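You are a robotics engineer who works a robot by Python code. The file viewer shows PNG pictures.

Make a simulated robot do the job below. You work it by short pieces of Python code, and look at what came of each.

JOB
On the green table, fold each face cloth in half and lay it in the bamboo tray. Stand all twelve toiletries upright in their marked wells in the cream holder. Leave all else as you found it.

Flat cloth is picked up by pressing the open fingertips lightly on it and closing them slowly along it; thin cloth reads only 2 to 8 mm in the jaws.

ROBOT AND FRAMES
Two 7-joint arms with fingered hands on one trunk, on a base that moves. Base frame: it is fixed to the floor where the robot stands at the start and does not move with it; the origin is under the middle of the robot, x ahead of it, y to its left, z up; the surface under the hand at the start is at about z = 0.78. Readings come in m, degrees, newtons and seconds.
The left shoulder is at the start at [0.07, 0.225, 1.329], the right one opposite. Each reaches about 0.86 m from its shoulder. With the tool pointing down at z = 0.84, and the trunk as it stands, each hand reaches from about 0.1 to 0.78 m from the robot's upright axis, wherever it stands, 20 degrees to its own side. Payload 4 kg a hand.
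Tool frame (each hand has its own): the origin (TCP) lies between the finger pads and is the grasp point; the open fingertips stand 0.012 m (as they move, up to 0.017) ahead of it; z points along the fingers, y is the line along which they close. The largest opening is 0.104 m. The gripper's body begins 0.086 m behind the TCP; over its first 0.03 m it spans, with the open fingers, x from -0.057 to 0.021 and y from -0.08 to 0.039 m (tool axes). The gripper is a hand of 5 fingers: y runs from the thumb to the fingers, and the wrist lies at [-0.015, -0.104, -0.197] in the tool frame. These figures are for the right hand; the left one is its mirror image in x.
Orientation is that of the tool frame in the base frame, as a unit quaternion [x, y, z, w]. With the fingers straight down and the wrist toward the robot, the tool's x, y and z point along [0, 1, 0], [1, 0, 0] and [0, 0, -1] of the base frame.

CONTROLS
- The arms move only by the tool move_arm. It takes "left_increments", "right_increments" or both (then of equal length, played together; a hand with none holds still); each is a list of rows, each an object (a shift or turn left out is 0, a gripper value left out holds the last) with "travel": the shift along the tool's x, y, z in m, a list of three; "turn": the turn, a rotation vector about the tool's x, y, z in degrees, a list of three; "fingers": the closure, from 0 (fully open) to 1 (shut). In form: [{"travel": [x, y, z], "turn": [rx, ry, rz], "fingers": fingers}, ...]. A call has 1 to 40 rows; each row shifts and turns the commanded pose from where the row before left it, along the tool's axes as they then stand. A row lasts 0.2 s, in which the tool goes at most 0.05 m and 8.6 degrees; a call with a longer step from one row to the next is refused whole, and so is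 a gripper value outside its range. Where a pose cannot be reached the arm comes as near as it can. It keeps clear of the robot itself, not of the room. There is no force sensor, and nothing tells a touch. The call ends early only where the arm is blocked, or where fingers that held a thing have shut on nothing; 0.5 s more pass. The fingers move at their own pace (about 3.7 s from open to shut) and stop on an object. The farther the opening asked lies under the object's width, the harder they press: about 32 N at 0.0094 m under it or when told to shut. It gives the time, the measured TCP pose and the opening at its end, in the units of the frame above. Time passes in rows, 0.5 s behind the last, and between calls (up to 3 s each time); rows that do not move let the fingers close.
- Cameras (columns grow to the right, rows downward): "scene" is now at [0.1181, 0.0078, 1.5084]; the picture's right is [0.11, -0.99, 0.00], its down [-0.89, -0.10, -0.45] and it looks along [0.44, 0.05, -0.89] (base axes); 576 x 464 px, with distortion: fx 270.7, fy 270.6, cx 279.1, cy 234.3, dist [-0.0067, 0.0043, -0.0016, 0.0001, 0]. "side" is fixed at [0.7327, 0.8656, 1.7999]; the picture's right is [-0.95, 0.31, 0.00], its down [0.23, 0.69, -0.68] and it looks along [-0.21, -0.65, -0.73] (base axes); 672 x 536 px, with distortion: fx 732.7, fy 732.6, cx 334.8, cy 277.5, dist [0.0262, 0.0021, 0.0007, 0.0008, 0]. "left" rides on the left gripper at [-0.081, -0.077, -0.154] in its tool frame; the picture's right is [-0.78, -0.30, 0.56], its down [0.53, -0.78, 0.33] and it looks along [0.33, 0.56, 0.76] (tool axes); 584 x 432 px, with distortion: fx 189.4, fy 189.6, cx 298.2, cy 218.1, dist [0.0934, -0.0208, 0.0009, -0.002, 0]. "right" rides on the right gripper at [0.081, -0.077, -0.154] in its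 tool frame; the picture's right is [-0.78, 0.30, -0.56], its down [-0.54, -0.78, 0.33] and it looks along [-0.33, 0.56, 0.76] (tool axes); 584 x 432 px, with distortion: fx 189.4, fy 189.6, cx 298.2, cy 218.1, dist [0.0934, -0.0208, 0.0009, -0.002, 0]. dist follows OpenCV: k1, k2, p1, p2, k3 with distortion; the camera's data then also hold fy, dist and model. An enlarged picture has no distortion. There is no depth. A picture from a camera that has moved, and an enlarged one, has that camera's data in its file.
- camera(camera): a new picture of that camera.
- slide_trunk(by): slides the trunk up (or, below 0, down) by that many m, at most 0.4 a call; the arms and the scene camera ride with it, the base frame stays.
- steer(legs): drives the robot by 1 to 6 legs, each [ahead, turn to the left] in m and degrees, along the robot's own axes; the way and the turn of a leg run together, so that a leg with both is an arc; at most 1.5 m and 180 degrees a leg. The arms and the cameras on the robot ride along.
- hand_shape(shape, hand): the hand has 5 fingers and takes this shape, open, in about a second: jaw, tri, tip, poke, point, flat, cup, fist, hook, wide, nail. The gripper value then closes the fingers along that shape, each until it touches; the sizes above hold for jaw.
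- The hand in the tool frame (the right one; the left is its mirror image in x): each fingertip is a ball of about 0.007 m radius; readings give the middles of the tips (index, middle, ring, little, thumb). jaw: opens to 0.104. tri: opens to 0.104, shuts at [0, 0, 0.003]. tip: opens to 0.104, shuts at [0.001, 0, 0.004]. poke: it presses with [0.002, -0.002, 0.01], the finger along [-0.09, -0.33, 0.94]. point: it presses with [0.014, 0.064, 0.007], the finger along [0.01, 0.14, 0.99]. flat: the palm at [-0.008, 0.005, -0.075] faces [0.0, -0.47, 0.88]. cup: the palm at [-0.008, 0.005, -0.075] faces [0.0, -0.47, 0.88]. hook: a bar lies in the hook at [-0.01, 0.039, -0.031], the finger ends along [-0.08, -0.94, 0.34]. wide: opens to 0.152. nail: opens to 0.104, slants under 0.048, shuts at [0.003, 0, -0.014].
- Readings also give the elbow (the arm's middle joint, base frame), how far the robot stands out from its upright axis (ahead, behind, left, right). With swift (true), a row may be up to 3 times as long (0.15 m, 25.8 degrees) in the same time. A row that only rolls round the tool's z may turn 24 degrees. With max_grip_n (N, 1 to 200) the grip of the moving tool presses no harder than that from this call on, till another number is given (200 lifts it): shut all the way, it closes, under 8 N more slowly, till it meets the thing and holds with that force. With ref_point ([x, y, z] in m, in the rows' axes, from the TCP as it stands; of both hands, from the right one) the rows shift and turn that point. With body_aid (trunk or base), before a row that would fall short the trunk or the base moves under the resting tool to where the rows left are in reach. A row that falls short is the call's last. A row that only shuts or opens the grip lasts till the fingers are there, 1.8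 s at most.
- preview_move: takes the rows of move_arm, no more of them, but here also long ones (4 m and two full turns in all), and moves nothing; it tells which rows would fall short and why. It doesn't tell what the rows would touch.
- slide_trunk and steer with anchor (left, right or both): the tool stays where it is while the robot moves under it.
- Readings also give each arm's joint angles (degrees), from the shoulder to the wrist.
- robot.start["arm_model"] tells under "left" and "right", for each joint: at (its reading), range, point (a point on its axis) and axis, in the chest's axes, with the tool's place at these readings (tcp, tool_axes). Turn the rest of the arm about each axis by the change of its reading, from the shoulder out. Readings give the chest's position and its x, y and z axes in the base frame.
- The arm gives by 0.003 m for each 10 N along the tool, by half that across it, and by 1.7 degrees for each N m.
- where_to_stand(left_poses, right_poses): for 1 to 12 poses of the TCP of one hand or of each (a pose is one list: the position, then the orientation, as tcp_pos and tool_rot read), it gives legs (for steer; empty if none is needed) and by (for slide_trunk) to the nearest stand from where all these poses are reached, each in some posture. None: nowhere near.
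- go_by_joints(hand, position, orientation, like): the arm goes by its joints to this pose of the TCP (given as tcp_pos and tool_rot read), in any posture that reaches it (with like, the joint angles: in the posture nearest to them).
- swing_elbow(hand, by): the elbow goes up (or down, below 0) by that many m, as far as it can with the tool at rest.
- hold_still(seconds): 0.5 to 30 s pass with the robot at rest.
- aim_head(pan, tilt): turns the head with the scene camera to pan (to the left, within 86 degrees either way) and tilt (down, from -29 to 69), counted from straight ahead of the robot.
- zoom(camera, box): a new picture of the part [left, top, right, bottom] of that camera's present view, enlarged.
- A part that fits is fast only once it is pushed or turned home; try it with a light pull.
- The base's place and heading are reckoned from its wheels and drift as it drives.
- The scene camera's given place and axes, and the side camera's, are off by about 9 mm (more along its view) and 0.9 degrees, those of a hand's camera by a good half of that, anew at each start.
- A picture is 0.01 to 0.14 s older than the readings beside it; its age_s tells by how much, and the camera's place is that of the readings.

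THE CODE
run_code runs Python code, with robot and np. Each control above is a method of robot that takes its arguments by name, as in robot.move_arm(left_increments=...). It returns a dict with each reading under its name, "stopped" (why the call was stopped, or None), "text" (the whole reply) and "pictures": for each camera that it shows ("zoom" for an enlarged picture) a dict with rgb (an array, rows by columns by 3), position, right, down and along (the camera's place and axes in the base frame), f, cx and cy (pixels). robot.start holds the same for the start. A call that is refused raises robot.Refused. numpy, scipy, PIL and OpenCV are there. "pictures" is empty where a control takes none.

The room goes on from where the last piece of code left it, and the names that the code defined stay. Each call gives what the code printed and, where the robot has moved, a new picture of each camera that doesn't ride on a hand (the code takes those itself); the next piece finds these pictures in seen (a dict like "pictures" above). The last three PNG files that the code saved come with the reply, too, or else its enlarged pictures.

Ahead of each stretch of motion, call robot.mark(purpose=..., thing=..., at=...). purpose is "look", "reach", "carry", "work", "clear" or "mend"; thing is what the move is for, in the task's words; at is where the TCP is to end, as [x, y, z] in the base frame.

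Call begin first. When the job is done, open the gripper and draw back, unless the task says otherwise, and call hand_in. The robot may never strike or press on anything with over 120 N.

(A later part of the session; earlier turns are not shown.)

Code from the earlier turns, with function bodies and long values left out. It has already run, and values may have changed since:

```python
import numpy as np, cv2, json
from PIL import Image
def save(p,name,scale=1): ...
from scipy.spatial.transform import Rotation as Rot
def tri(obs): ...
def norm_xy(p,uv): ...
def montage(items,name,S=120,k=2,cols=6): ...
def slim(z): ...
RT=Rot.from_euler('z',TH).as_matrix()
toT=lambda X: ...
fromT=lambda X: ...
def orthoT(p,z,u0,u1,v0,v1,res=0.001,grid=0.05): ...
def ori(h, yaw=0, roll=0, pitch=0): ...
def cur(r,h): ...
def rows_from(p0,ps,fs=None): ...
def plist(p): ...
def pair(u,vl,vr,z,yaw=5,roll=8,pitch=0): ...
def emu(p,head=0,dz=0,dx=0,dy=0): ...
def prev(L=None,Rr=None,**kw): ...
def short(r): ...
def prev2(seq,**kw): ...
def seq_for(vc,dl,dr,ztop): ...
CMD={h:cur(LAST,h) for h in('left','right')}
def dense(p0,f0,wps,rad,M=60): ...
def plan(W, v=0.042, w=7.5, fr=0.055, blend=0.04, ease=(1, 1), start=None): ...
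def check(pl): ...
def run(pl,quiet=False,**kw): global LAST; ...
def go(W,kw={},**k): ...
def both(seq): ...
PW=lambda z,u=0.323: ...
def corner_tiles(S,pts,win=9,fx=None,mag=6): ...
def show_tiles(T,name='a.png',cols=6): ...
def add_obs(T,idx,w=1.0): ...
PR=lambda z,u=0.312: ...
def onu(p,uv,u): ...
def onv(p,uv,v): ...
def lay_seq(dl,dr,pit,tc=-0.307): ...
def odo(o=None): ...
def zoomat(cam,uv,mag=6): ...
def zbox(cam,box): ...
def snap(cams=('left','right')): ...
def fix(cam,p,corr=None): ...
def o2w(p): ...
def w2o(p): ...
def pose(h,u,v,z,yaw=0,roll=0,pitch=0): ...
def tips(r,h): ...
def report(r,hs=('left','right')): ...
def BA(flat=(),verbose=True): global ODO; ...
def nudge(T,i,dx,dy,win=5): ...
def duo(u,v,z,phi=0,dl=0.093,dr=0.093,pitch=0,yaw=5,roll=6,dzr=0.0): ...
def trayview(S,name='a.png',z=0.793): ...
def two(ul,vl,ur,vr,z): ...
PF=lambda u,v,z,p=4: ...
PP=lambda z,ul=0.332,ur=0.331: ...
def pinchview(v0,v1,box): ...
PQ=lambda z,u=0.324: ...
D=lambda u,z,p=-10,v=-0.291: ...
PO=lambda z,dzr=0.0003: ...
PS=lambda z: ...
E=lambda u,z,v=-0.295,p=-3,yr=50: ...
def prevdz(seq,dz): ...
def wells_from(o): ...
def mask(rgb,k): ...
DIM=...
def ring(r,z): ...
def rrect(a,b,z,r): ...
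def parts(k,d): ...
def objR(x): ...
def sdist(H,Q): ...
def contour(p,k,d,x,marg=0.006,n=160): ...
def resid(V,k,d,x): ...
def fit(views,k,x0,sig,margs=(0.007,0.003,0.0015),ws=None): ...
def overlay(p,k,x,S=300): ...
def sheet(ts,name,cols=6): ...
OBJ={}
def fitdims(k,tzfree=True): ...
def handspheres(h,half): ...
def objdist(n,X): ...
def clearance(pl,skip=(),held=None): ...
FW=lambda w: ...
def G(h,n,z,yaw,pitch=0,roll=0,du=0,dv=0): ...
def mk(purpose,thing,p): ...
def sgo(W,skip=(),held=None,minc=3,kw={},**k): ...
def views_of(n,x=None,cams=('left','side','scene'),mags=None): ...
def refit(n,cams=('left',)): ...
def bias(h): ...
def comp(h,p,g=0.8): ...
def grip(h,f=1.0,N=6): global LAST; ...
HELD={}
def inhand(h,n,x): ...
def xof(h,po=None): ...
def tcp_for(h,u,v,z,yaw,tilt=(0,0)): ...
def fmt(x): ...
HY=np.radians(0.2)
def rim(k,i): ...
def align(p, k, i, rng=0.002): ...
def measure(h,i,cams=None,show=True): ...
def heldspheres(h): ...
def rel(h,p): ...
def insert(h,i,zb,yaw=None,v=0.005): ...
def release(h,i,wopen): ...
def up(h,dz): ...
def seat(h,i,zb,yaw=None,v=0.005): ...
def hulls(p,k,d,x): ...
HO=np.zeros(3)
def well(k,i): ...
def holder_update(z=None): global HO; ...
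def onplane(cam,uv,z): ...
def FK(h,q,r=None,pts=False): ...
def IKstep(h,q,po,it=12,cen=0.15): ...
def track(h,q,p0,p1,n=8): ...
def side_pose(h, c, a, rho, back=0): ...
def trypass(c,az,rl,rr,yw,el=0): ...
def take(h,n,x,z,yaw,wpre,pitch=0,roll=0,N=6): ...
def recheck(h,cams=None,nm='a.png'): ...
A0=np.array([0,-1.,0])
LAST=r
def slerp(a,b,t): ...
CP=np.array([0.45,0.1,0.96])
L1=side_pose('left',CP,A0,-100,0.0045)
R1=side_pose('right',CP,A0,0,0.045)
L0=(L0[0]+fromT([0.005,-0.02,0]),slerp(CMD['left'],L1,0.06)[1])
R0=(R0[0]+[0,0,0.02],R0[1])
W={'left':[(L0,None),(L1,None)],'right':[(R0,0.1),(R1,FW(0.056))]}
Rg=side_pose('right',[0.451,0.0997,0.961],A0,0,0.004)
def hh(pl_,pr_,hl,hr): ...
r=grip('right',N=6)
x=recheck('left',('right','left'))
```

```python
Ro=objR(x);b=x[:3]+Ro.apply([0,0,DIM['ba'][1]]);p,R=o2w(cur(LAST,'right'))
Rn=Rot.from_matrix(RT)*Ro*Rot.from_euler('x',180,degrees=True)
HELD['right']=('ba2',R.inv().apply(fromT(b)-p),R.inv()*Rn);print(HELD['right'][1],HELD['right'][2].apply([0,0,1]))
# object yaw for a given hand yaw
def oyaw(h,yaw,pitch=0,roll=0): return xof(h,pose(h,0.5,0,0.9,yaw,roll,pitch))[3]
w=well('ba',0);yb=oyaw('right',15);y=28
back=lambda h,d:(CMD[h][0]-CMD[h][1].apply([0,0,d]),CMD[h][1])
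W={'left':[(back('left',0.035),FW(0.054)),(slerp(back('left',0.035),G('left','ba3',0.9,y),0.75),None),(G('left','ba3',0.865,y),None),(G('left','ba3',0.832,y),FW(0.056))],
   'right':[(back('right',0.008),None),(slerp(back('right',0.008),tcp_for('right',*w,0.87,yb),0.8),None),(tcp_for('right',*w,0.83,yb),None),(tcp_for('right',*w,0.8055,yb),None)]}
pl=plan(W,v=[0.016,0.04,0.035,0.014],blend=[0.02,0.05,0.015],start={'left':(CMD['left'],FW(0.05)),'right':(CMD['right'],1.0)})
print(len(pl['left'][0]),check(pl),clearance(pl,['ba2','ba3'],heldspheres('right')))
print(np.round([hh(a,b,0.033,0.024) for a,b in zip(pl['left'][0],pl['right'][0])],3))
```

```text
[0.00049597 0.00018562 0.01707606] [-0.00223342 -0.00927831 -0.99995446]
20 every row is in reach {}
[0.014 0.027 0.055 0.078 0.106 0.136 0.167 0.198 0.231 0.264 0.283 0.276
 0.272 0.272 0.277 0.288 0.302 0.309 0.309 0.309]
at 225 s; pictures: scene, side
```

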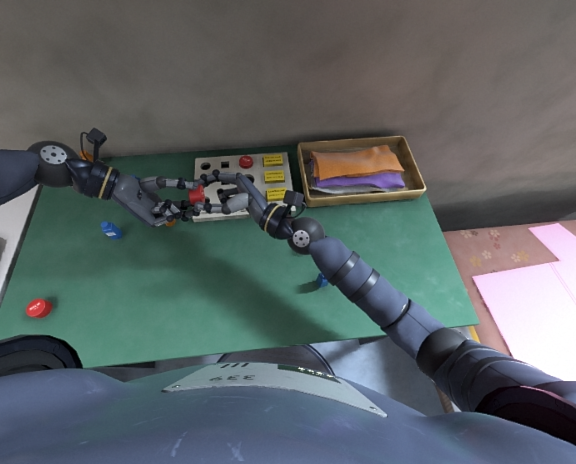

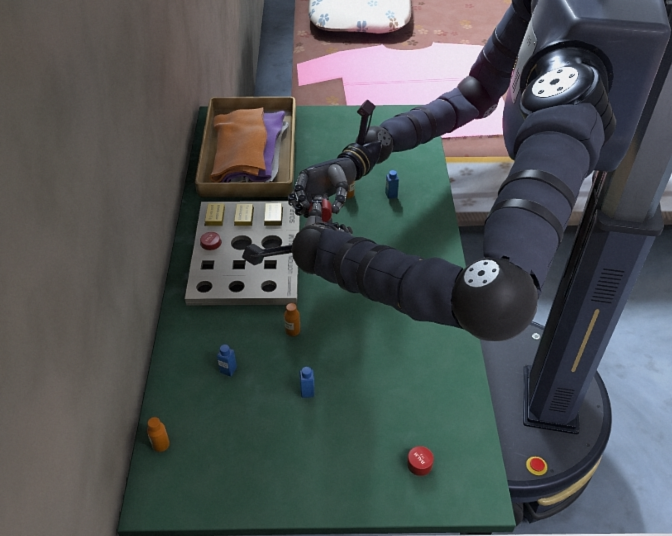

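```python
r=grip('left',FW(0.05));del HELD['left'];print(r['right_gripper_width'])
assert r['right_gripper_width']>0.028
mk('carry','balm',tcp_for('right',*w,0.7938,yb))
r=sgo(W,skip=['ba2','ba3'],held=heldspheres('right'),v=[0.016,0.04,0.035,0.014],blend=[0.02,0.05,0.015])
x3=refit('ba3');Image.open('a.png').save('b.png')
x=measure('right',0);print(HELD['right'][1],r['right_fingertips'])
```

```text
left T [0.4495 0.1051 0.9607] err mm [-0.5  0.6  0.7] deg 0.23 w 0.05 f 0.52
[[-0.0098, 0.0318, 0.0044], [0.0079, 0.0313, 0.0032]] [0.0003, -0.0334, 0.0029]
0.0328
rows 20 clear {}
left T [0.2985 0.4873 0.8317] err mm [-1.1 -0.3 -0.3] deg 0.25 w 0.0552 f 0.46
right T [0.5465 0.0119 0.8202] err mm [-2.6  1.  -2.4] deg 0.44 w 0.0328 f 1.00
ba3 shift mm [-1.2  0.6] yaw 0.0 med 0.08 [163]
   right holder shift [-0.5  0.3] 74 0.08
   side holder shift [-0.   0.2] 188 0.07
   scene holder shift [-0.1  0.1] 105 0.1
ba2 [0.5465 0.0114 0.8026] yaw -27.2 tilt [-2.4 -0.3] vs expected [ 0.1 -1.  -0.5] off well [-2.5 -0. ] med 0.18 [166, 269, 100]
[-4.99679886e-04 -6.60257004e-06  1.75548673e-02] [[0.0095, 0.022, 0.0039], [-0.0081, 0.0226, 0.0043], [-0.0252, -0.0044, -0.0661], [-0.0373, -0.0048, -0.0706], [-0.0007, -0.025, 0.0032]]
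at 231 s; pictures: scene, side, b.png, a.png
```

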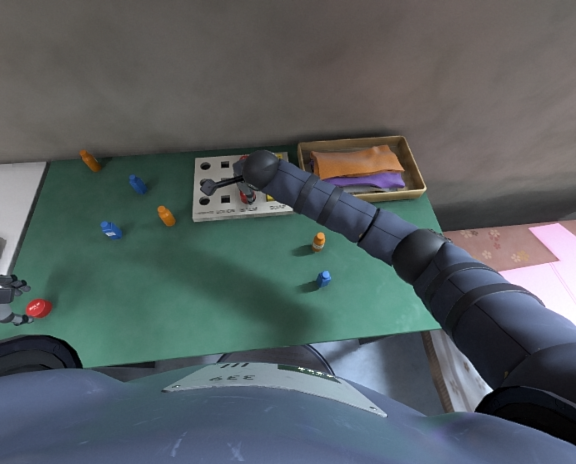

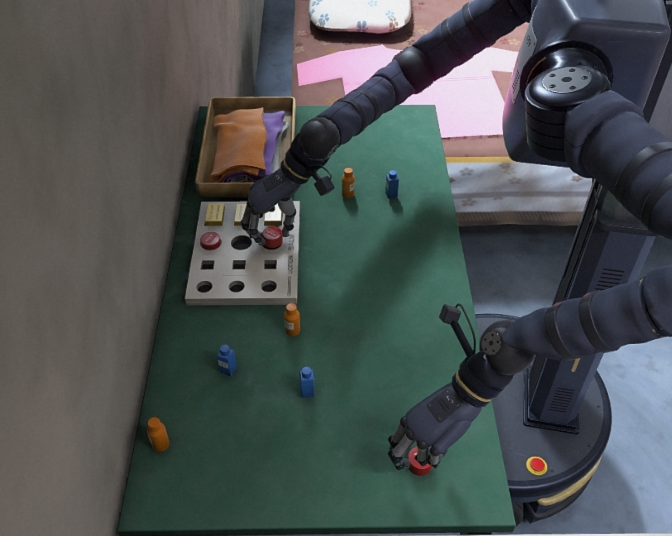

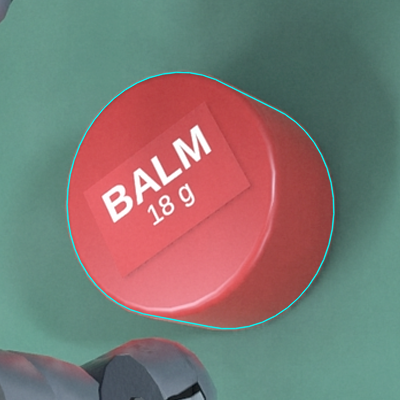

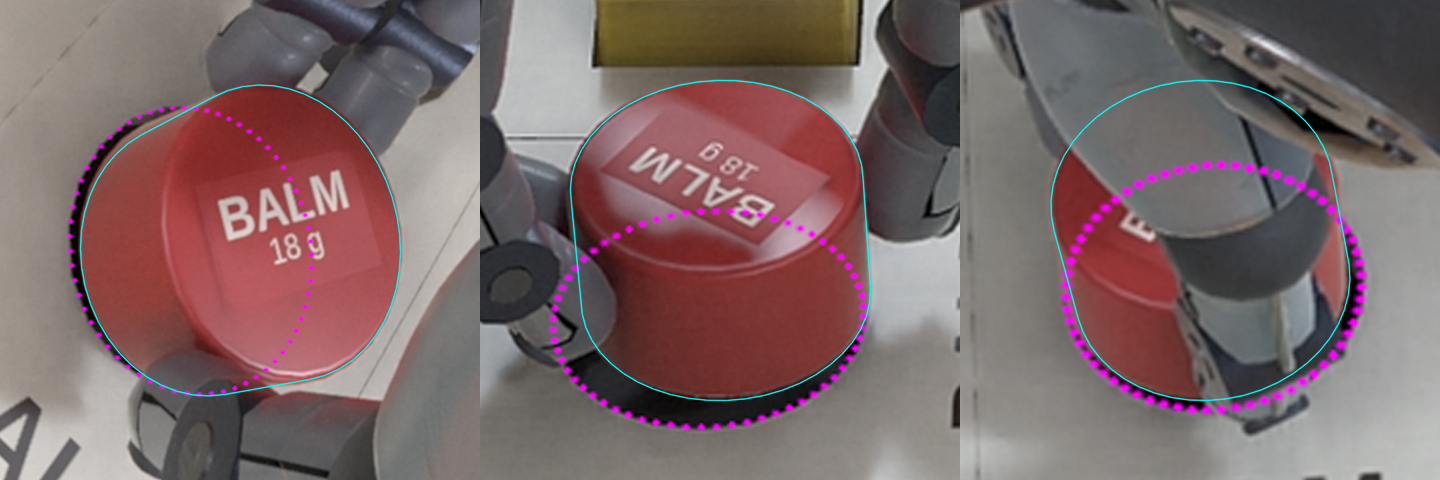

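```python
seat('right',0,0.7932)
n=release('right',0,0.046)
save(zbox('side',[235,205,310,270]),'c.png',1.2)
```

```text
right T [0.5488 0.0109 0.8109] err mm [-2.9  0.7 -2.2] deg 0.64 w 0.0328 f 1.00
   right holder shift [-0.6  0.6] 65 0.09
   side holder shift [-0.   0.2] 171 0.06
   scene holder shift [-0.1  0.2] 113 0.13
ba2 [0.5493 0.0111 0.7936] yaw -27.2 tilt [-0.9 -2.6] vs expected [0.6 0.2 0.2] off well [ 0.3 -0.3] med 0.24 [172, 161, 99]
give 0.1 mm in
right T [0.5488 0.0108 0.8112] err mm [-2.9  0.6 -1.9] deg 0.64 w 0.0456 f 0.56
[[0.0081, 0.0295, 0.0042], [-0.0083, 0.0297, 0.0033]] [-0.001, -0.0313, 0.0031]
at 234 s; pictures: scene, side, a.png, b.png, c.png
```

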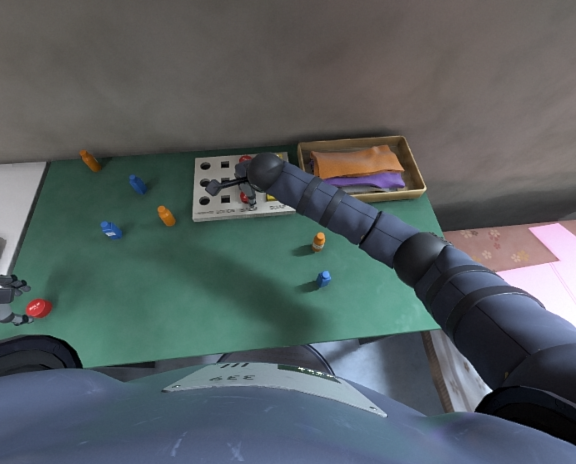

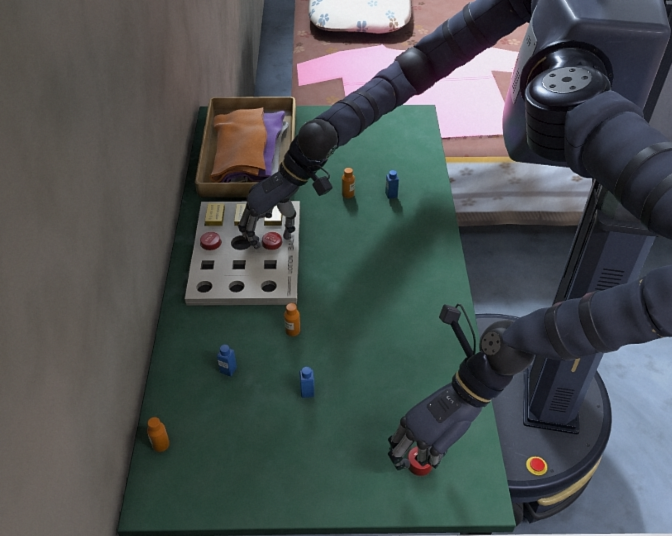

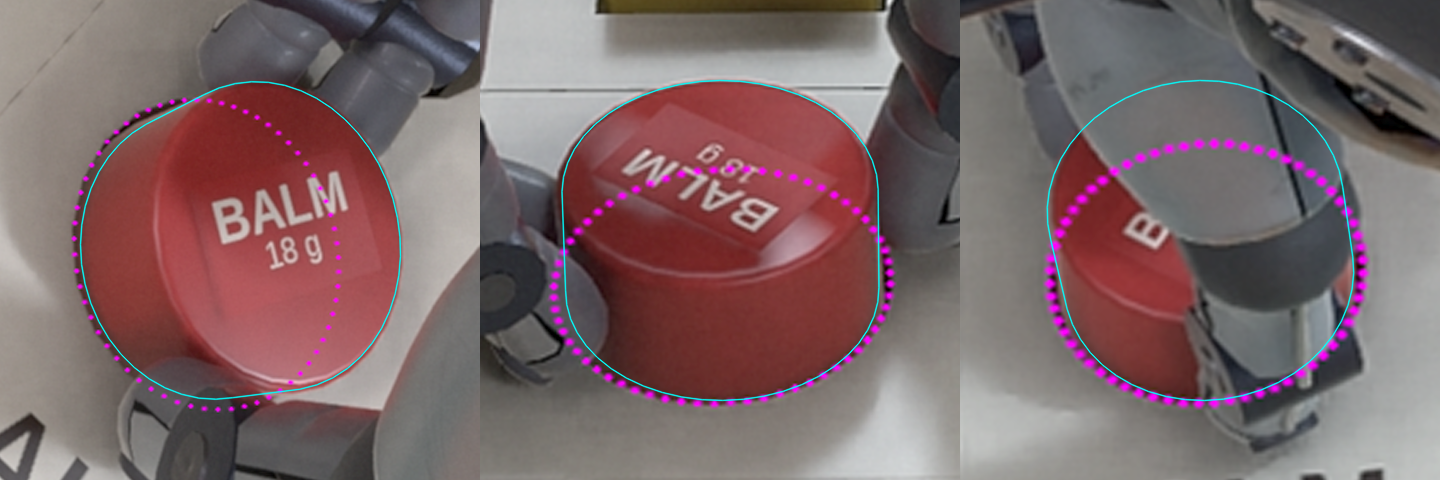

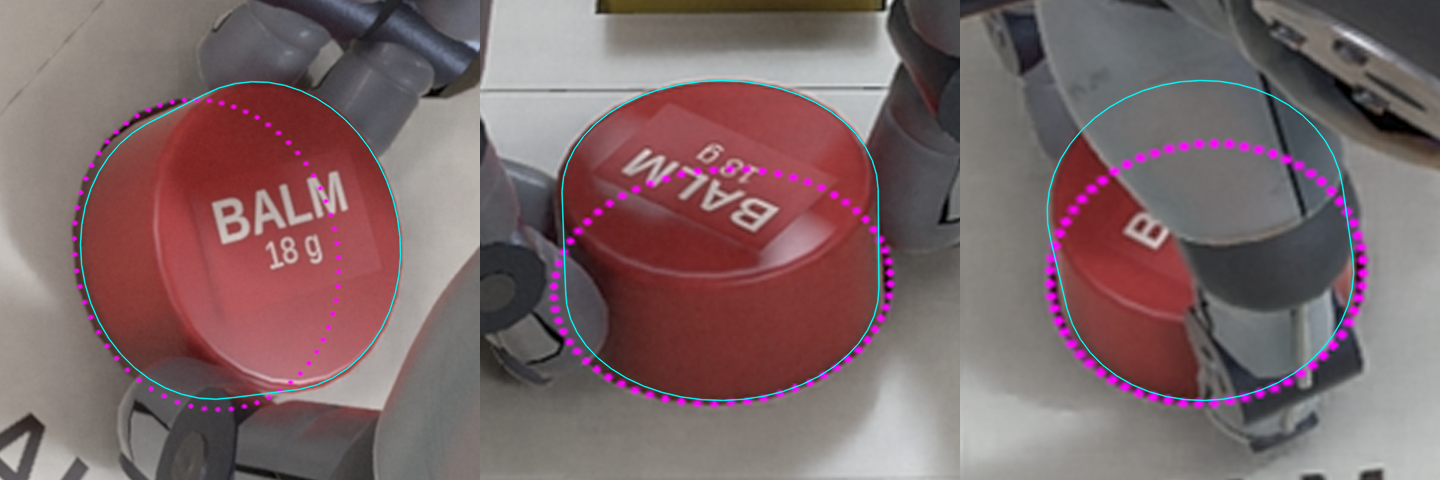

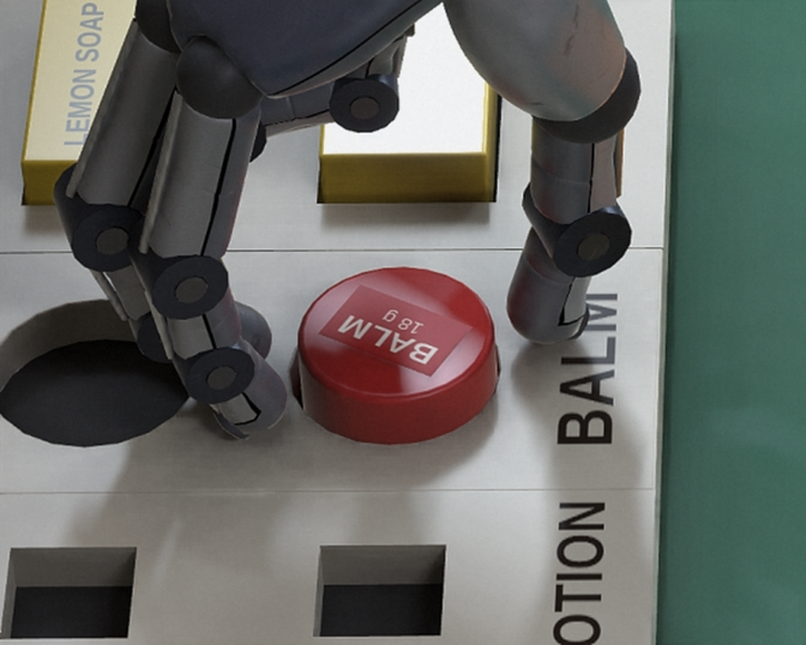

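```python
def merge(*pls):
    N=max(len(v[0]) for p in pls for v in p.values());out={}
    for p in pls:
        for h,(ps,fs) in p.items(): out[h]=(list(ps)+[ps[-1]]*(N-len(ps)),list(fs)+[fs[-1]]*(N-len(fs)))
    return out
def srun(pl,skip=(),held=None,minc=3):
    c=check(pl);cl=clearance(pl,skip,held);print('rows',len(next(iter(pl.values()))[0]),'clear',cl)
    if not c.startswith('every row'): raise RuntimeError(c)
    if cl and min(cl.values())<minc: raise RuntimeError('too close')
    return run(pl)
def close_on(h,n,N=6):
    r=grip(h,N=N);x0=OBJ[n];k=n[:2];Z=views_of(n,cams=(h,));vs=[fix(c,z) for c,z in Z.items()]
    x1,i=fit(vs,k,x0,[.003,.003,0.0005,0.1 if k in('lo','so') else 0,0.04,0.04],margs=(0.005,0.003,0.0015))
    print(n,fmt(x1),'shift',np.round((x1-x0)[:3]*1000,1),'med %.2f'%i['med'],i['n'])
    sheet([overlay(p,k,x1,400) for p in vs],'a.png',len(vs));inhand(h,n,x1);print(np.round(HELD[h][1],4));return x1
OBJ['ba3']=x3
mk('reach','balm',G('left','ba3',0.7968,y))
pr=plan({'right':[(up('right',0.045),None),(G('right','sh3',0.885,15,du=0.02,dv=0.02),FW(0.046)),(G('right','sh3',0.864,15),FW(0.046))]},v=[0.02,0.042,0.025],blend=[0.025,0.02])
pL=plan({'left':[(comp('left',G('left','ba3',0.7968,y)),FW(0.05))]},v=0.012)
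r=srun(merge(pr,pL),skip=['ba2','ba3'])
x=close_on('left','ba3')
```

```text
rows 9 clear {}
right T [ 0.3918 -0.1538  0.8629] err mm [-1.8 -0.5 -1.1] deg 0.36 w 0.0456 f 0.56
left T [0.2983 0.4881 0.7971] err mm [-0.9 -0.3 -0.1] deg 0.29 w 0.0512 f 0.52
left T [0.2981 0.4882 0.797 ] err mm [-1.  -0.3 -0.2] deg 0.25 w 0.0312 f 1.00
[[-0.0099, 0.0231, 0.0038], [0.0072, 0.0225, 0.0042]] [0.0001, -0.0252, 0.0028]
ba3 [0.2985 0.4882 0.7807] yaw -0.0 tilt [0.7 0.1] shift [ 0.1 -0.   0.4] med 0.07 [170]
[-0.0001  0.0003  0.0163]
at 237 s; pictures: scene, side, a.png
```

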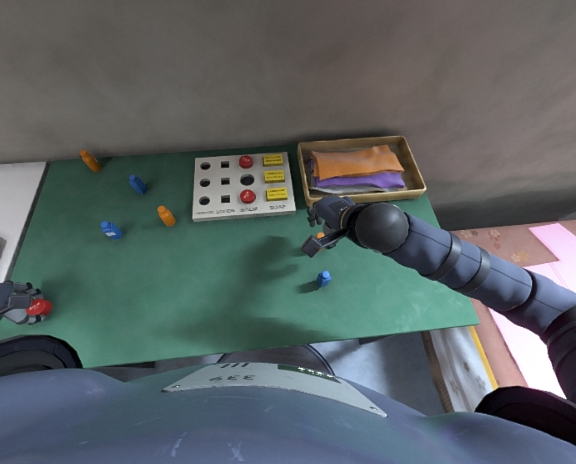

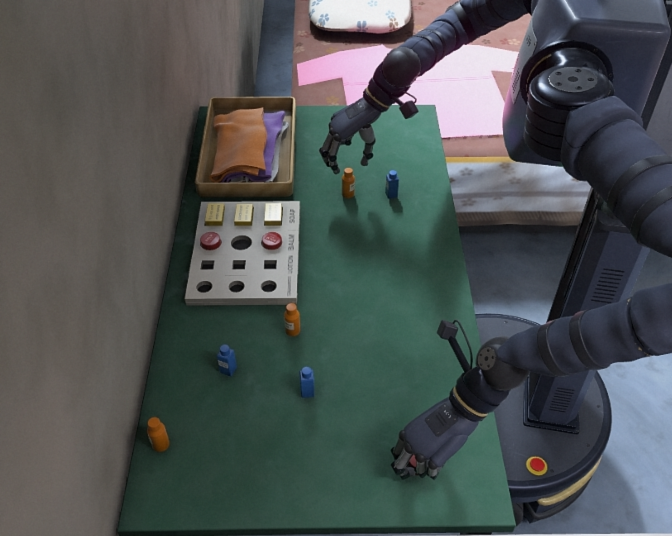

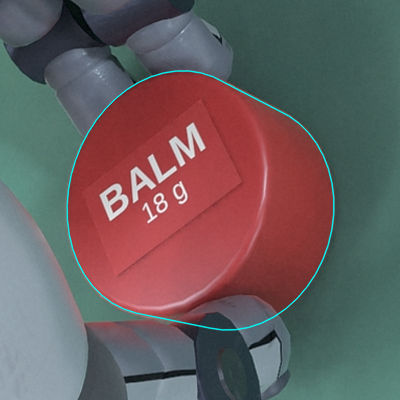

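```python
w=well('ba',1);yb=oyaw('left',-35);dy=((yb-x[3]+np.pi)%(2*np.pi)-np.pi); mk('carry','balm',tcp_for('left',*w,0.793,yb))
W={'left':[(tcp_for('left',x[0]+0.004,x[1]-0.006,0.85,x[3]),None),(tcp_for('left',0.50,0.19,0.872,x[3]+0.7*dy),None),(tcp_for('left',w[0]-0.004,w[1]+0.008,0.835,yb),None),(tcp_for('left',*w,0.8055,yb),None)]}
sgo(W,skip=['ba3'],held=heldspheres('left'),v=[0.02,0.044,0.04,0.014],blend=[0.035,0.05,0.015]); x=measure('left',1);print(HELD['left'][1])
print(clearance(plan({'left':[(tcp_for('left',*w,0.7935,yb),FW(0.045))]}),['ba3']))
```

```text
rows 19 clear {'ba1': 10.4}
left T [0.6096 0.012  0.8222] err mm [0.7 0.2 0.4] deg 0.44 w 0.0312 f 1.00
   left holder shift [-0.2 -0. ] 21 0.06
   side holder shift [0.2 0.1] 204 0.06
   scene holder shift [-0.  0.] 187 0.1
ba3 [0.6088 0.0127 0.8062] yaw -62.8 tilt [1.7 0.6] vs expected [-0.9  1.   0.3] off well [-0.1  1.1] med 0.20 [212, 213, 132]
[ 0.00025816 -0.00097348  0.01595906]
{'ba1': 3.1, 'ba2': 10.7}
at 242 s; pictures: scene, side, a.png
```

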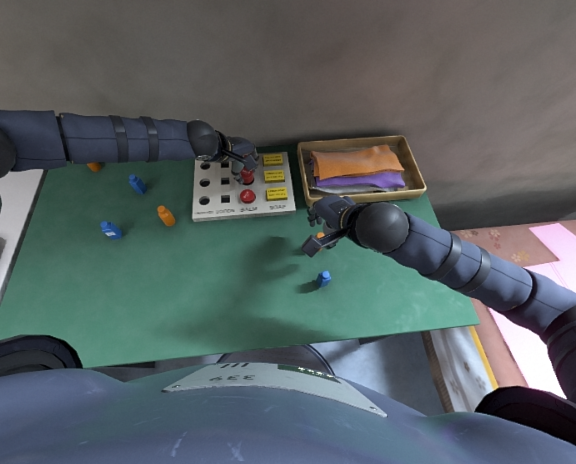

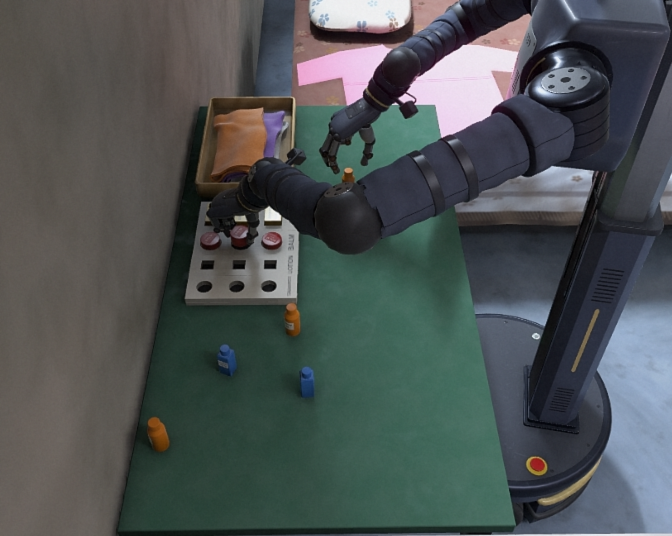

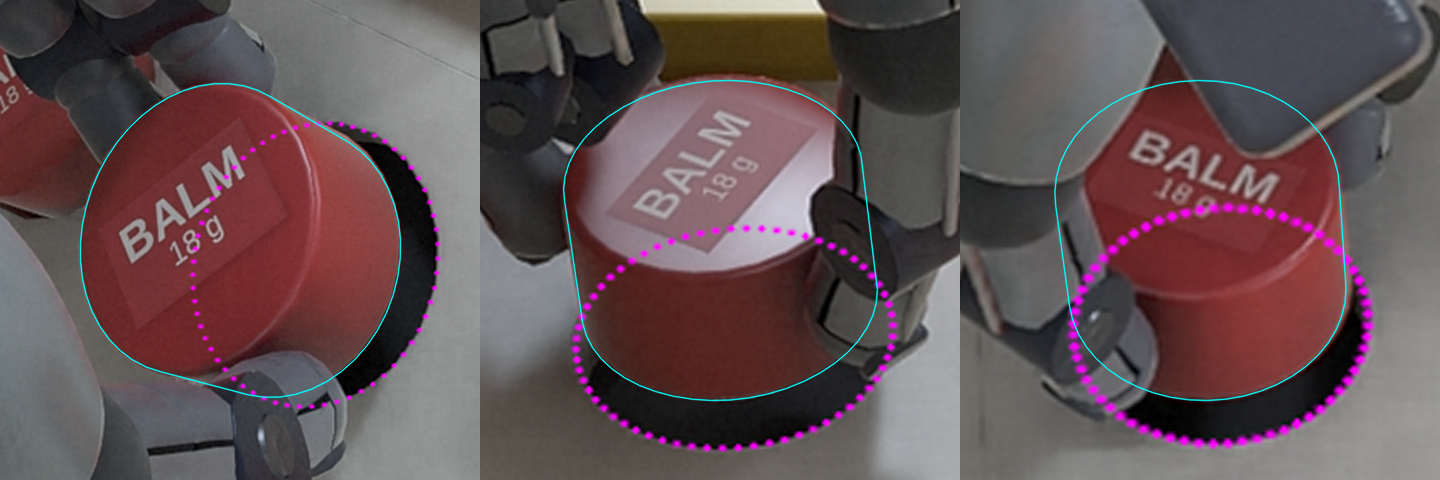

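```python
seat('left',1,0.7946); n=release('left',1,0.044)
y=np.degrees(OBJ['lo1'][3])-90;ZL=0.8205
mk('reach','lotion',G('left','lo1',ZL,y))
W={'left':[(up('left',0.05),FW(0.044)),(G('left','lo1',0.882,y,dv=-0.03),FW(0.042)),(G('left','lo1',0.856,y),FW(0.042))]}
sgo(W,skip=[n,'ba1'],v=[0.02,0.044,0.022],blend=[0.025,0.02]); x=refit('lo1',('left','side')); holder_update()
save(zbox('side',[175,180,315,310]),'c.png',1.2)
```

```text
left T [0.6094 0.0116 0.8111] err mm [0.6 0.4 0.9] deg 0.35 w 0.0312 f 1.00
   left holder shift [0. 0.] 9 9
   side holder shift [0.2 0.1] 200 0.05
   scene holder shift [-0.   0.1] 157 0.09
ba3 [0.608  0.0114 0.7957] yaw -62.8 tilt [-1.1  1.6] vs expected [-0.7 -0.3  0.5] off well [-0.9 -0.1] med 0.15 [211, 140, 116]
give 0.5 mm in
left T [0.6093 0.0115 0.8111] err mm [0.5 0.4 0.9] deg 0.36 w 0.0436 f 0.58
[[-0.0093, 0.0289, 0.0038], [0.0071, 0.0285, 0.0041]] [-0.0002, -0.0309, 0.0032]
rows 11 clear {'lo1': 14.5, 'ba2': 11.5}
left T [0.6091 0.3062 0.8568] err mm [-0.7  0.5  0.8] deg 0.43 w 0.042 f 0.60
lo1 shift mm [0.5 0.6] yaw 0.7 med 0.14 [205, 182]
holder [-0.5  0.5] deg -0.09 6
at 247 s; pictures: scene, side, b.png, a.png, c.png
```

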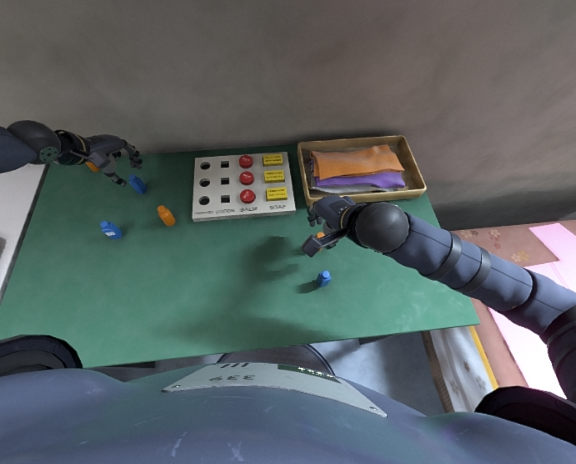

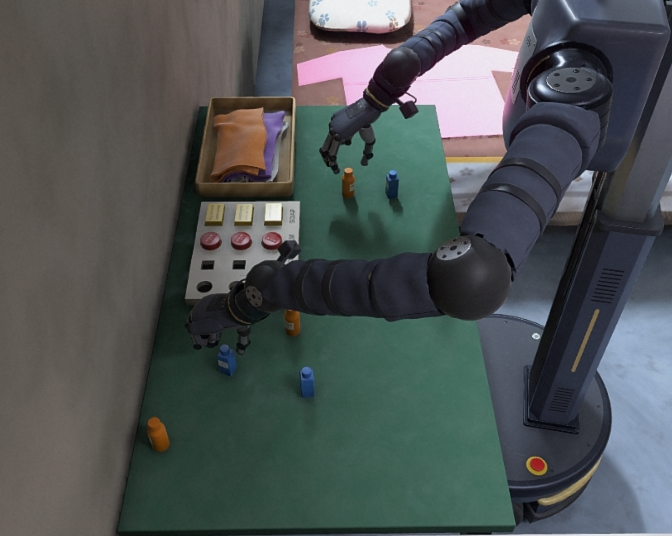

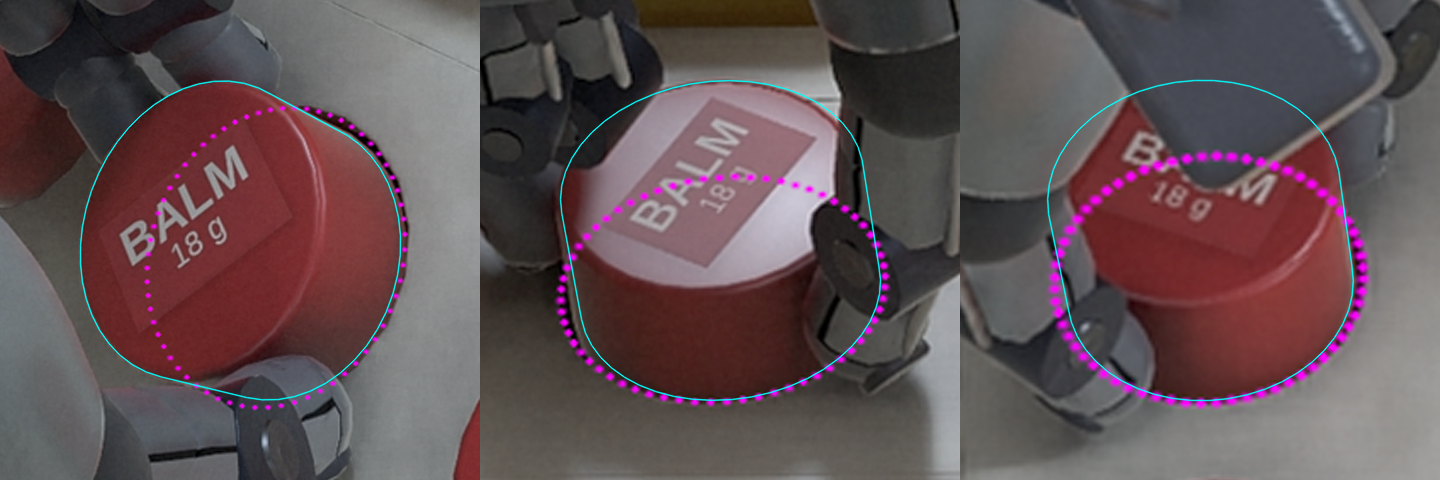

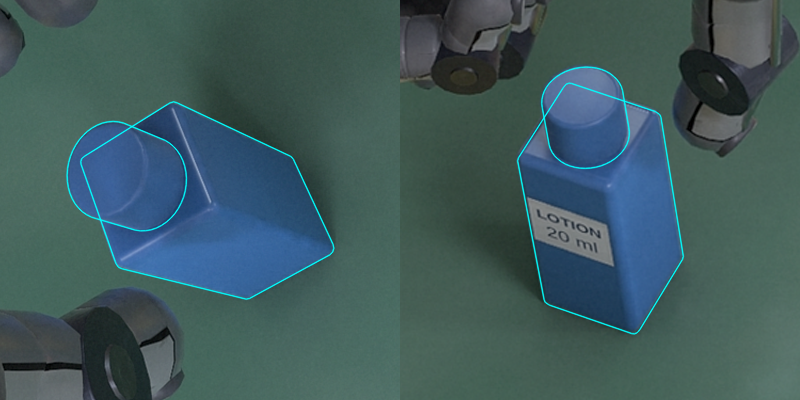

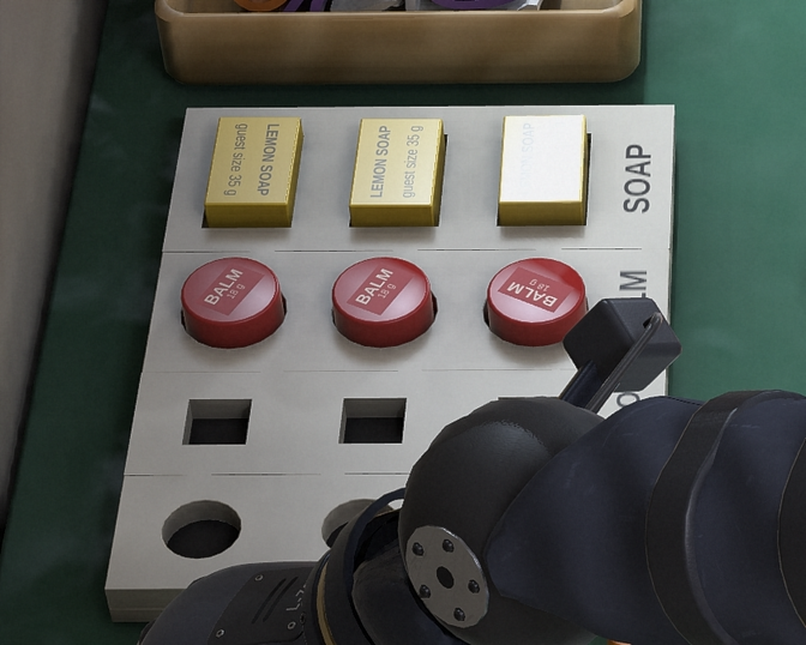

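```python
def descend(h,n,x,z,yaw,wpre,pitch=0,roll=0,oy=0.001,v=0.014):
    OBJ[n]=x;p=G(h,n,z,yaw,pitch,roll);p=(p[0]+p[1].apply([0,oy,0]),p[1])
    return sgo({h:[(comp(h,p),FW(wpre))]},skip=[n],v=v)
y=np.degrees(x[3])-90
descend('left','lo1',x,ZL,y,0.032)
x=close_on('left','lo1')
```

```text
rows 4 clear {}
left T [0.6116 0.3057 0.8199] err mm [-0.1  0.3  0. ] deg 0.35 w 0.032 f 0.69
left T [0.6115 0.3059 0.8199] err mm [-0.3  0.4  0. ] deg 0.35 w 0.0188 f 1.00
[[-0.0088, 0.0158, 0.004], [0.0083, 0.0145, 0.0038]] [-0.0004, -0.0179, 0.0031]
lo1 [0.6103 0.3068 0.78  ] yaw 69.9 tilt [0.6 0.8] shift [ 0.1  0.5 -0.3] med 0.08 [187]
[ 0.0003 -0.0016  0.0399]
at 250 s; pictures: scene, side, a.png
```

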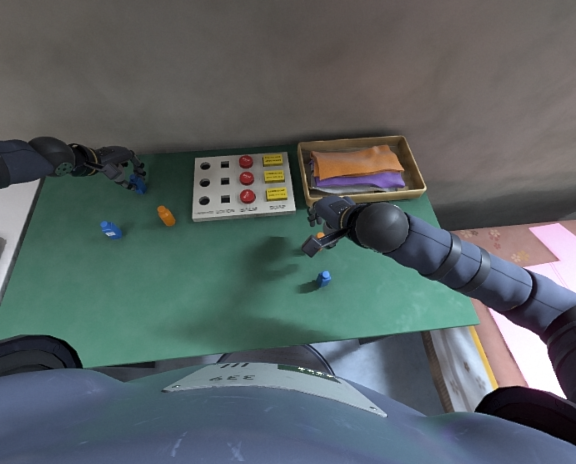

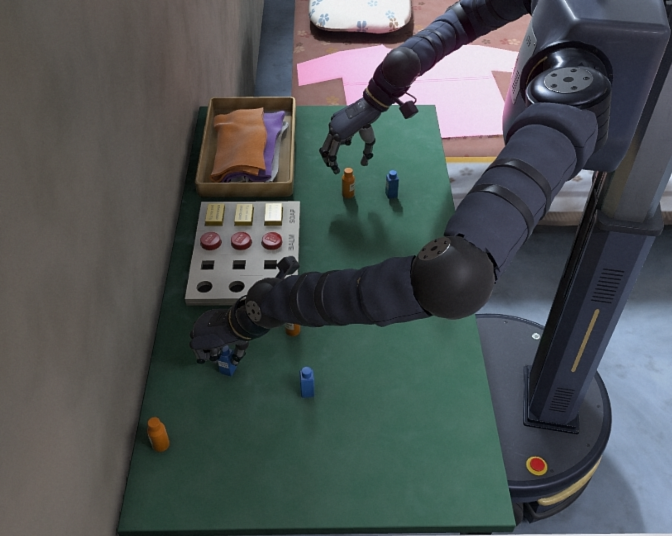

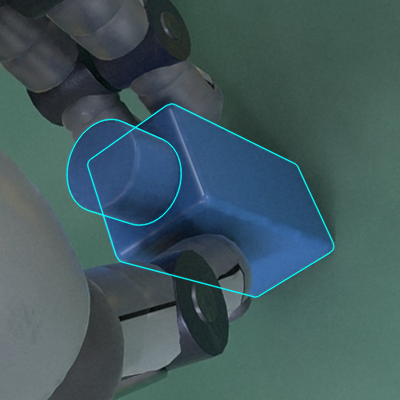

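```python
print(HY,HO)
w=well('lo',2);yb=np.pi/2+(HY if abs(HY)<0.1 else np.radians(HY))+HO[2];print(np.degrees(yb))
mk('carry','lotion',tcp_for('left',*w,0.7875,yb))
W={'left':[(tcp_for('left',x[0]+0.002,x[1]-0.006,0.826,x[3]),None),(tcp_for('left',w[0]-0.002,w[1]+0.012,0.826,yb),None),(tcp_for('left',*w,0.8045,yb),None)]}
sgo(W,skip=['lo1'],held=heldspheres('left'),v=[0.018,0.04,0.012],blend=[0.025,0.015]); x=measure('left',2);print(HELD['left'][1])
```

```text
0.003490658503988659 [-0.00054448  0.00052678 -0.00154596]
90.1114229272301
rows 11 clear {}
left T [0.6694 0.0725 0.8447] err mm [-0.   0.   0.3] deg 0.19 w 0.0184 f 1.00
   left holder shift [-0.2 -0.2] 76 0.04
   side holder shift [-0.2  0.1] 224 0.09
   scene holder shift [-0.1 -0.4] 218 0.16
lo1 [0.6695 0.0736 0.8063] yaw 91.9 tilt [ 1.9 -1.9] vs expected [0.8 0.8 1.5] off well [0.8 0.9] med 0.27 [180, 168, 131]
[ 0.00116675 -0.00078543  0.03842855]
at 252 s; pictures: scene, side, a.png
```

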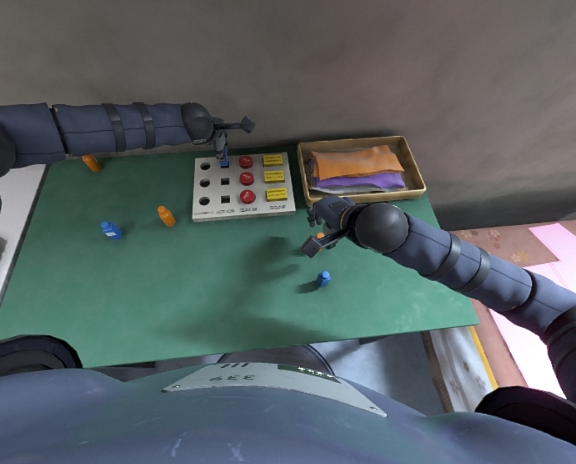

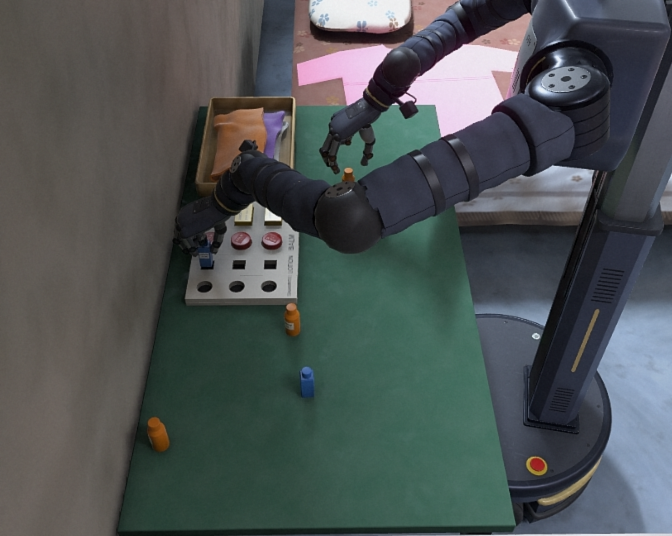

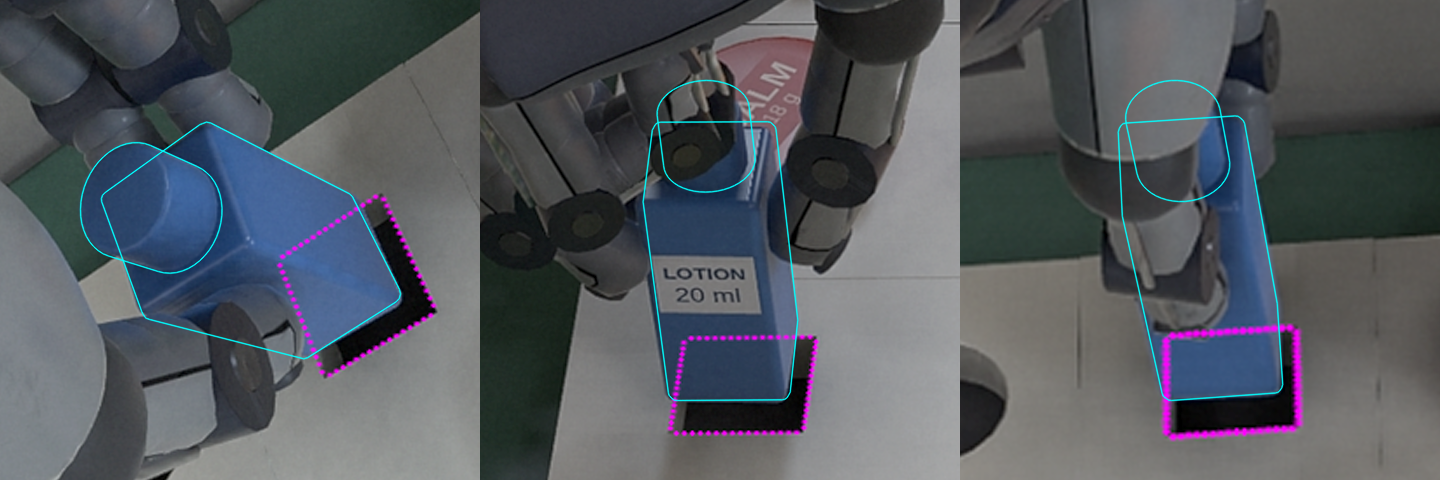

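```python
H0=HELD['left']
for cams in[('left',),('side',),('left','side')]:
    HELD['left']=H0;x=measure('left',2,cams,show=True);x=measure('left',2,cams,show=True)
```

```text
left holder shift [-0.2 -0.2] 68 0.06
lo1 [0.67   0.0743 0.8054] yaw 90.2 tilt [ 2.1 -1.8] vs expected [ 0.5  0.7 -0.9] off well [1.3 1.6] med 0.13 [184]
   left holder shift [-0.2 -0.2] 72 0.06
lo1 [0.6704 0.0745 0.8044] yaw 89.7 tilt [ 1.8 -1.5] vs expected [ 0.4  0.2 -1. ] off well [1.7 1.8] med 0.16 [193]
   side holder shift [-0.2  0. ] 223 0.1
lo1 [0.6714 0.073  0.8062] yaw 95.3 tilt [ 1.4 -2.4] vs expected [ 1.9 -0.6 -0. ] off well [2.6 0.3] med 0.27 [206]
   side holder shift [-0.1  0.2] 222 0.1
lo1 [0.6723 0.0729 0.8063] yaw 97.3 tilt [ 1.  -3.7] vs expected [ 0.9 -0.1  0. ] off well [3.5 0.1] med 0.29 [205]
   left holder shift [-0.2 -0.2] 73 0.06
   side holder shift [-0.2  0. ] 224 0.1
lo1 [0.6695 0.0738 0.8068] yaw 90.2 tilt [ 2.5 -2.2] vs expected [0.  0.2 0.5] off well [0.8 1.1] med 0.21 [188, 196]
   left holder shift [-0.2 -0.2] 69 0.06
   side holder shift [-0.2  0. ] 224 0.1
lo1 [0.6695 0.0738 0.8068] yaw 90.1 tilt [ 2.4 -2.2] vs expected [-0.  -0.1 -0. ] off well [0.8 1. ] med 0.17 [186, 193]
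at 252 s; pictures: a.png
```

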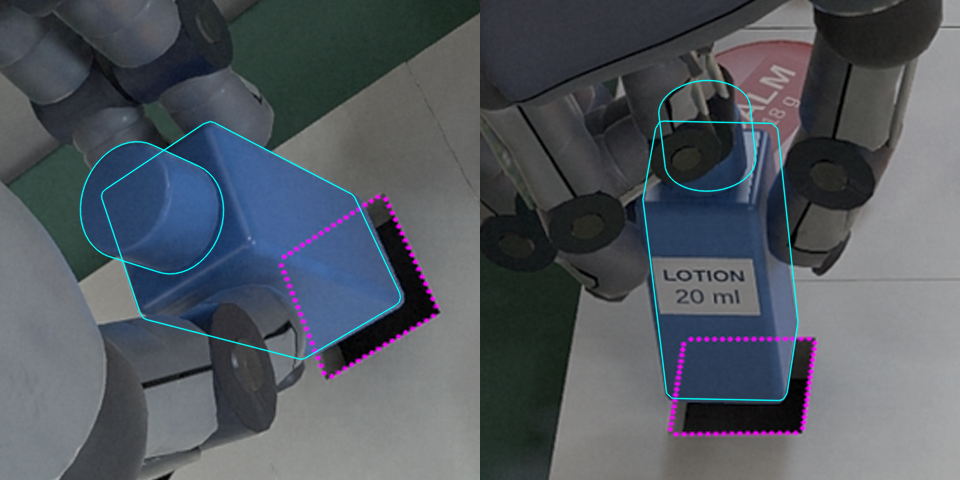

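```python
x=np.r_[w+[0.0011,0.001],0.806,np.radians([90.2,1.8,-1.3])];inhand('left','lo1',x)
def seat(h,i,zb,yaw=None,v=0.005,cams=None):
    b0=bias(h)[2];r=insert(h,i,zb,yaw,v);dz=bias(h)[2]-b0
    x=measure(h,i,cams or (h,'side'));im=Image.open('a.png');im.save('b.png')
    ok=dz<0.0016 and x[2]<zb+0.0025 and np.hypot(x[4],x[5])<np.radians(5)
    print('give %.1f mm'%(dz*1000),'in' if ok else 'NOT IN')
    if not ok: raise RuntimeError('not seated')
seat('left',2,0.7885,yb)
```

```text
left T [0.6695 0.0733 0.8275] err mm [0.3 0.6 0.6] deg 0.48 w 0.0184 f 1.00
   left holder shift [ 0.2 -0.1] 14 0.02
   side holder shift [-0.2  0. ] 193 0.08
lo1 [0.6678 0.0735 0.7876] yaw 93.2 tilt [0.2 1.1] vs expected [-1.5  0.1 -1.2] off well [-0.9  0.8] med 0.16 [310, 129]
give 0.3 mm in
at 254 s; pictures: scene, side, a.png, b.png
```

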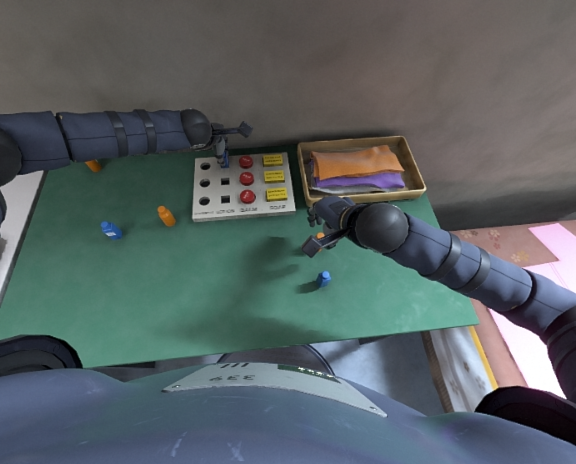

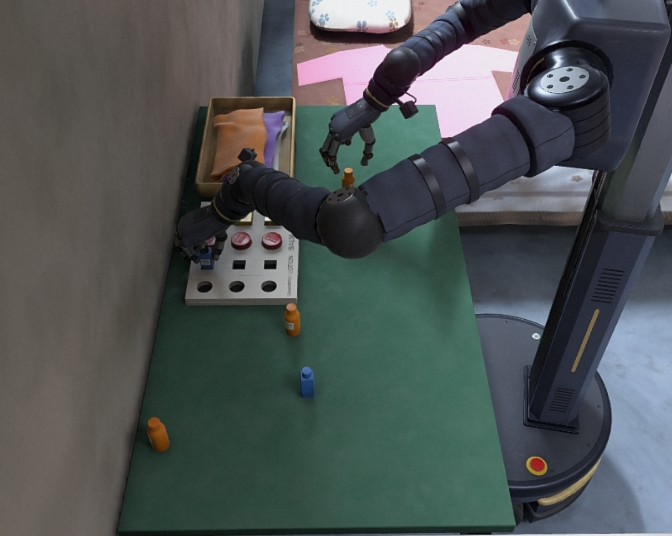

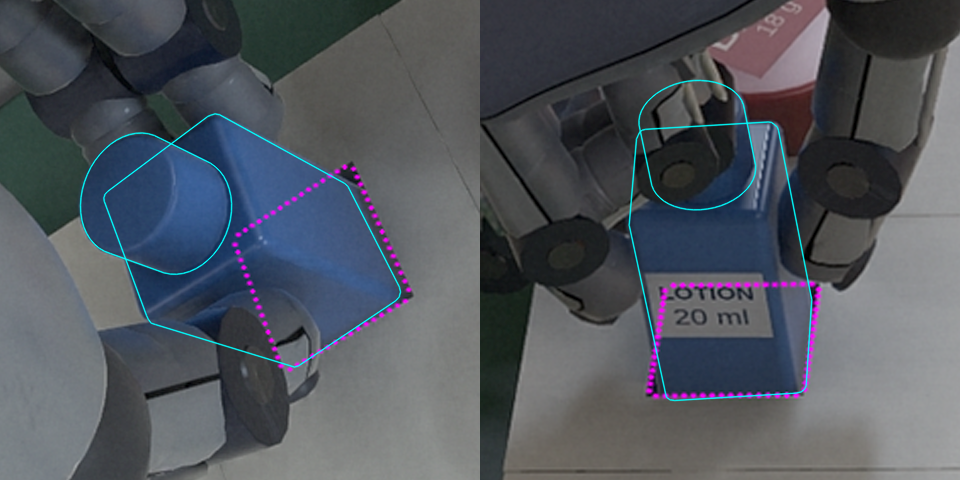

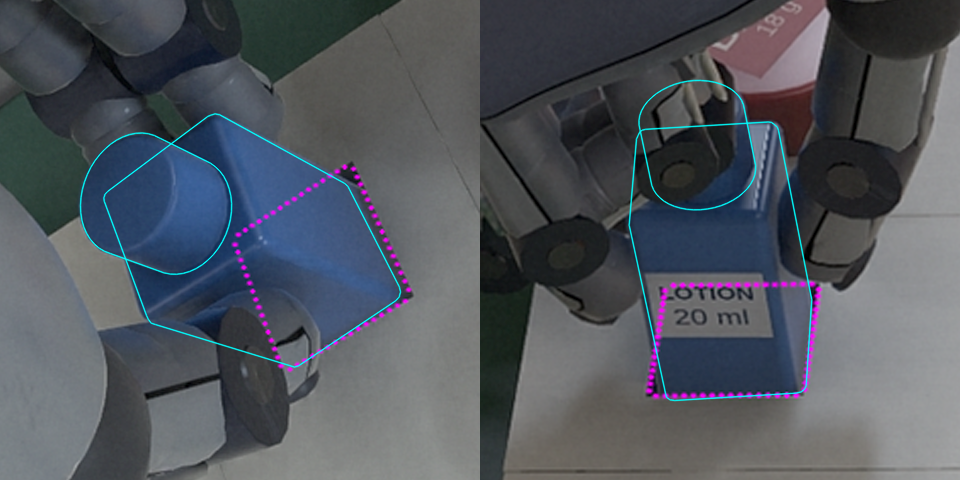

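```python
n=release('left',2,0.034)
y=np.degrees(OBJ['lo2'][3])-90
mk('reach','lotion',G('left','lo2',ZL,y))
W={'left':[(up('left',0.056),FW(0.04)),(G('left','lo2',0.884,y,du=0.012,dv=-0.018),FW(0.042)),(G('left','lo2',0.856,y),FW(0.042))]}
sgo(W,skip=[n],v=[0.018,0.044,0.022],blend=[0.018,0.02]); x=refit('lo2',('left','side')); holder_update()
save(zbox('side',[175,180,315,310]),'c.png',1.2)
```

```text
left T [0.6695 0.0729 0.8274] err mm [0.3 0.2 0.5] deg 0.48 w 0.0336 f 0.67
[[-0.0087, 0.0238, 0.0042], [0.0087, 0.0238, 0.0047]] [0.0002, -0.0248, 0.0028]
rows 13 clear {'lo2': 14.5}
left T [0.473  0.3524 0.8554] err mm [-0.8  0.1 -0.6] deg 0.35 w 0.0408 f 0.60
lo2 shift mm [0.  0.4] yaw -1.8 med 0.24 [200, 181]
holder [-0.6  0.6] deg -0.08 6
at 258 s; pictures: scene, side, a.png, c.png
```

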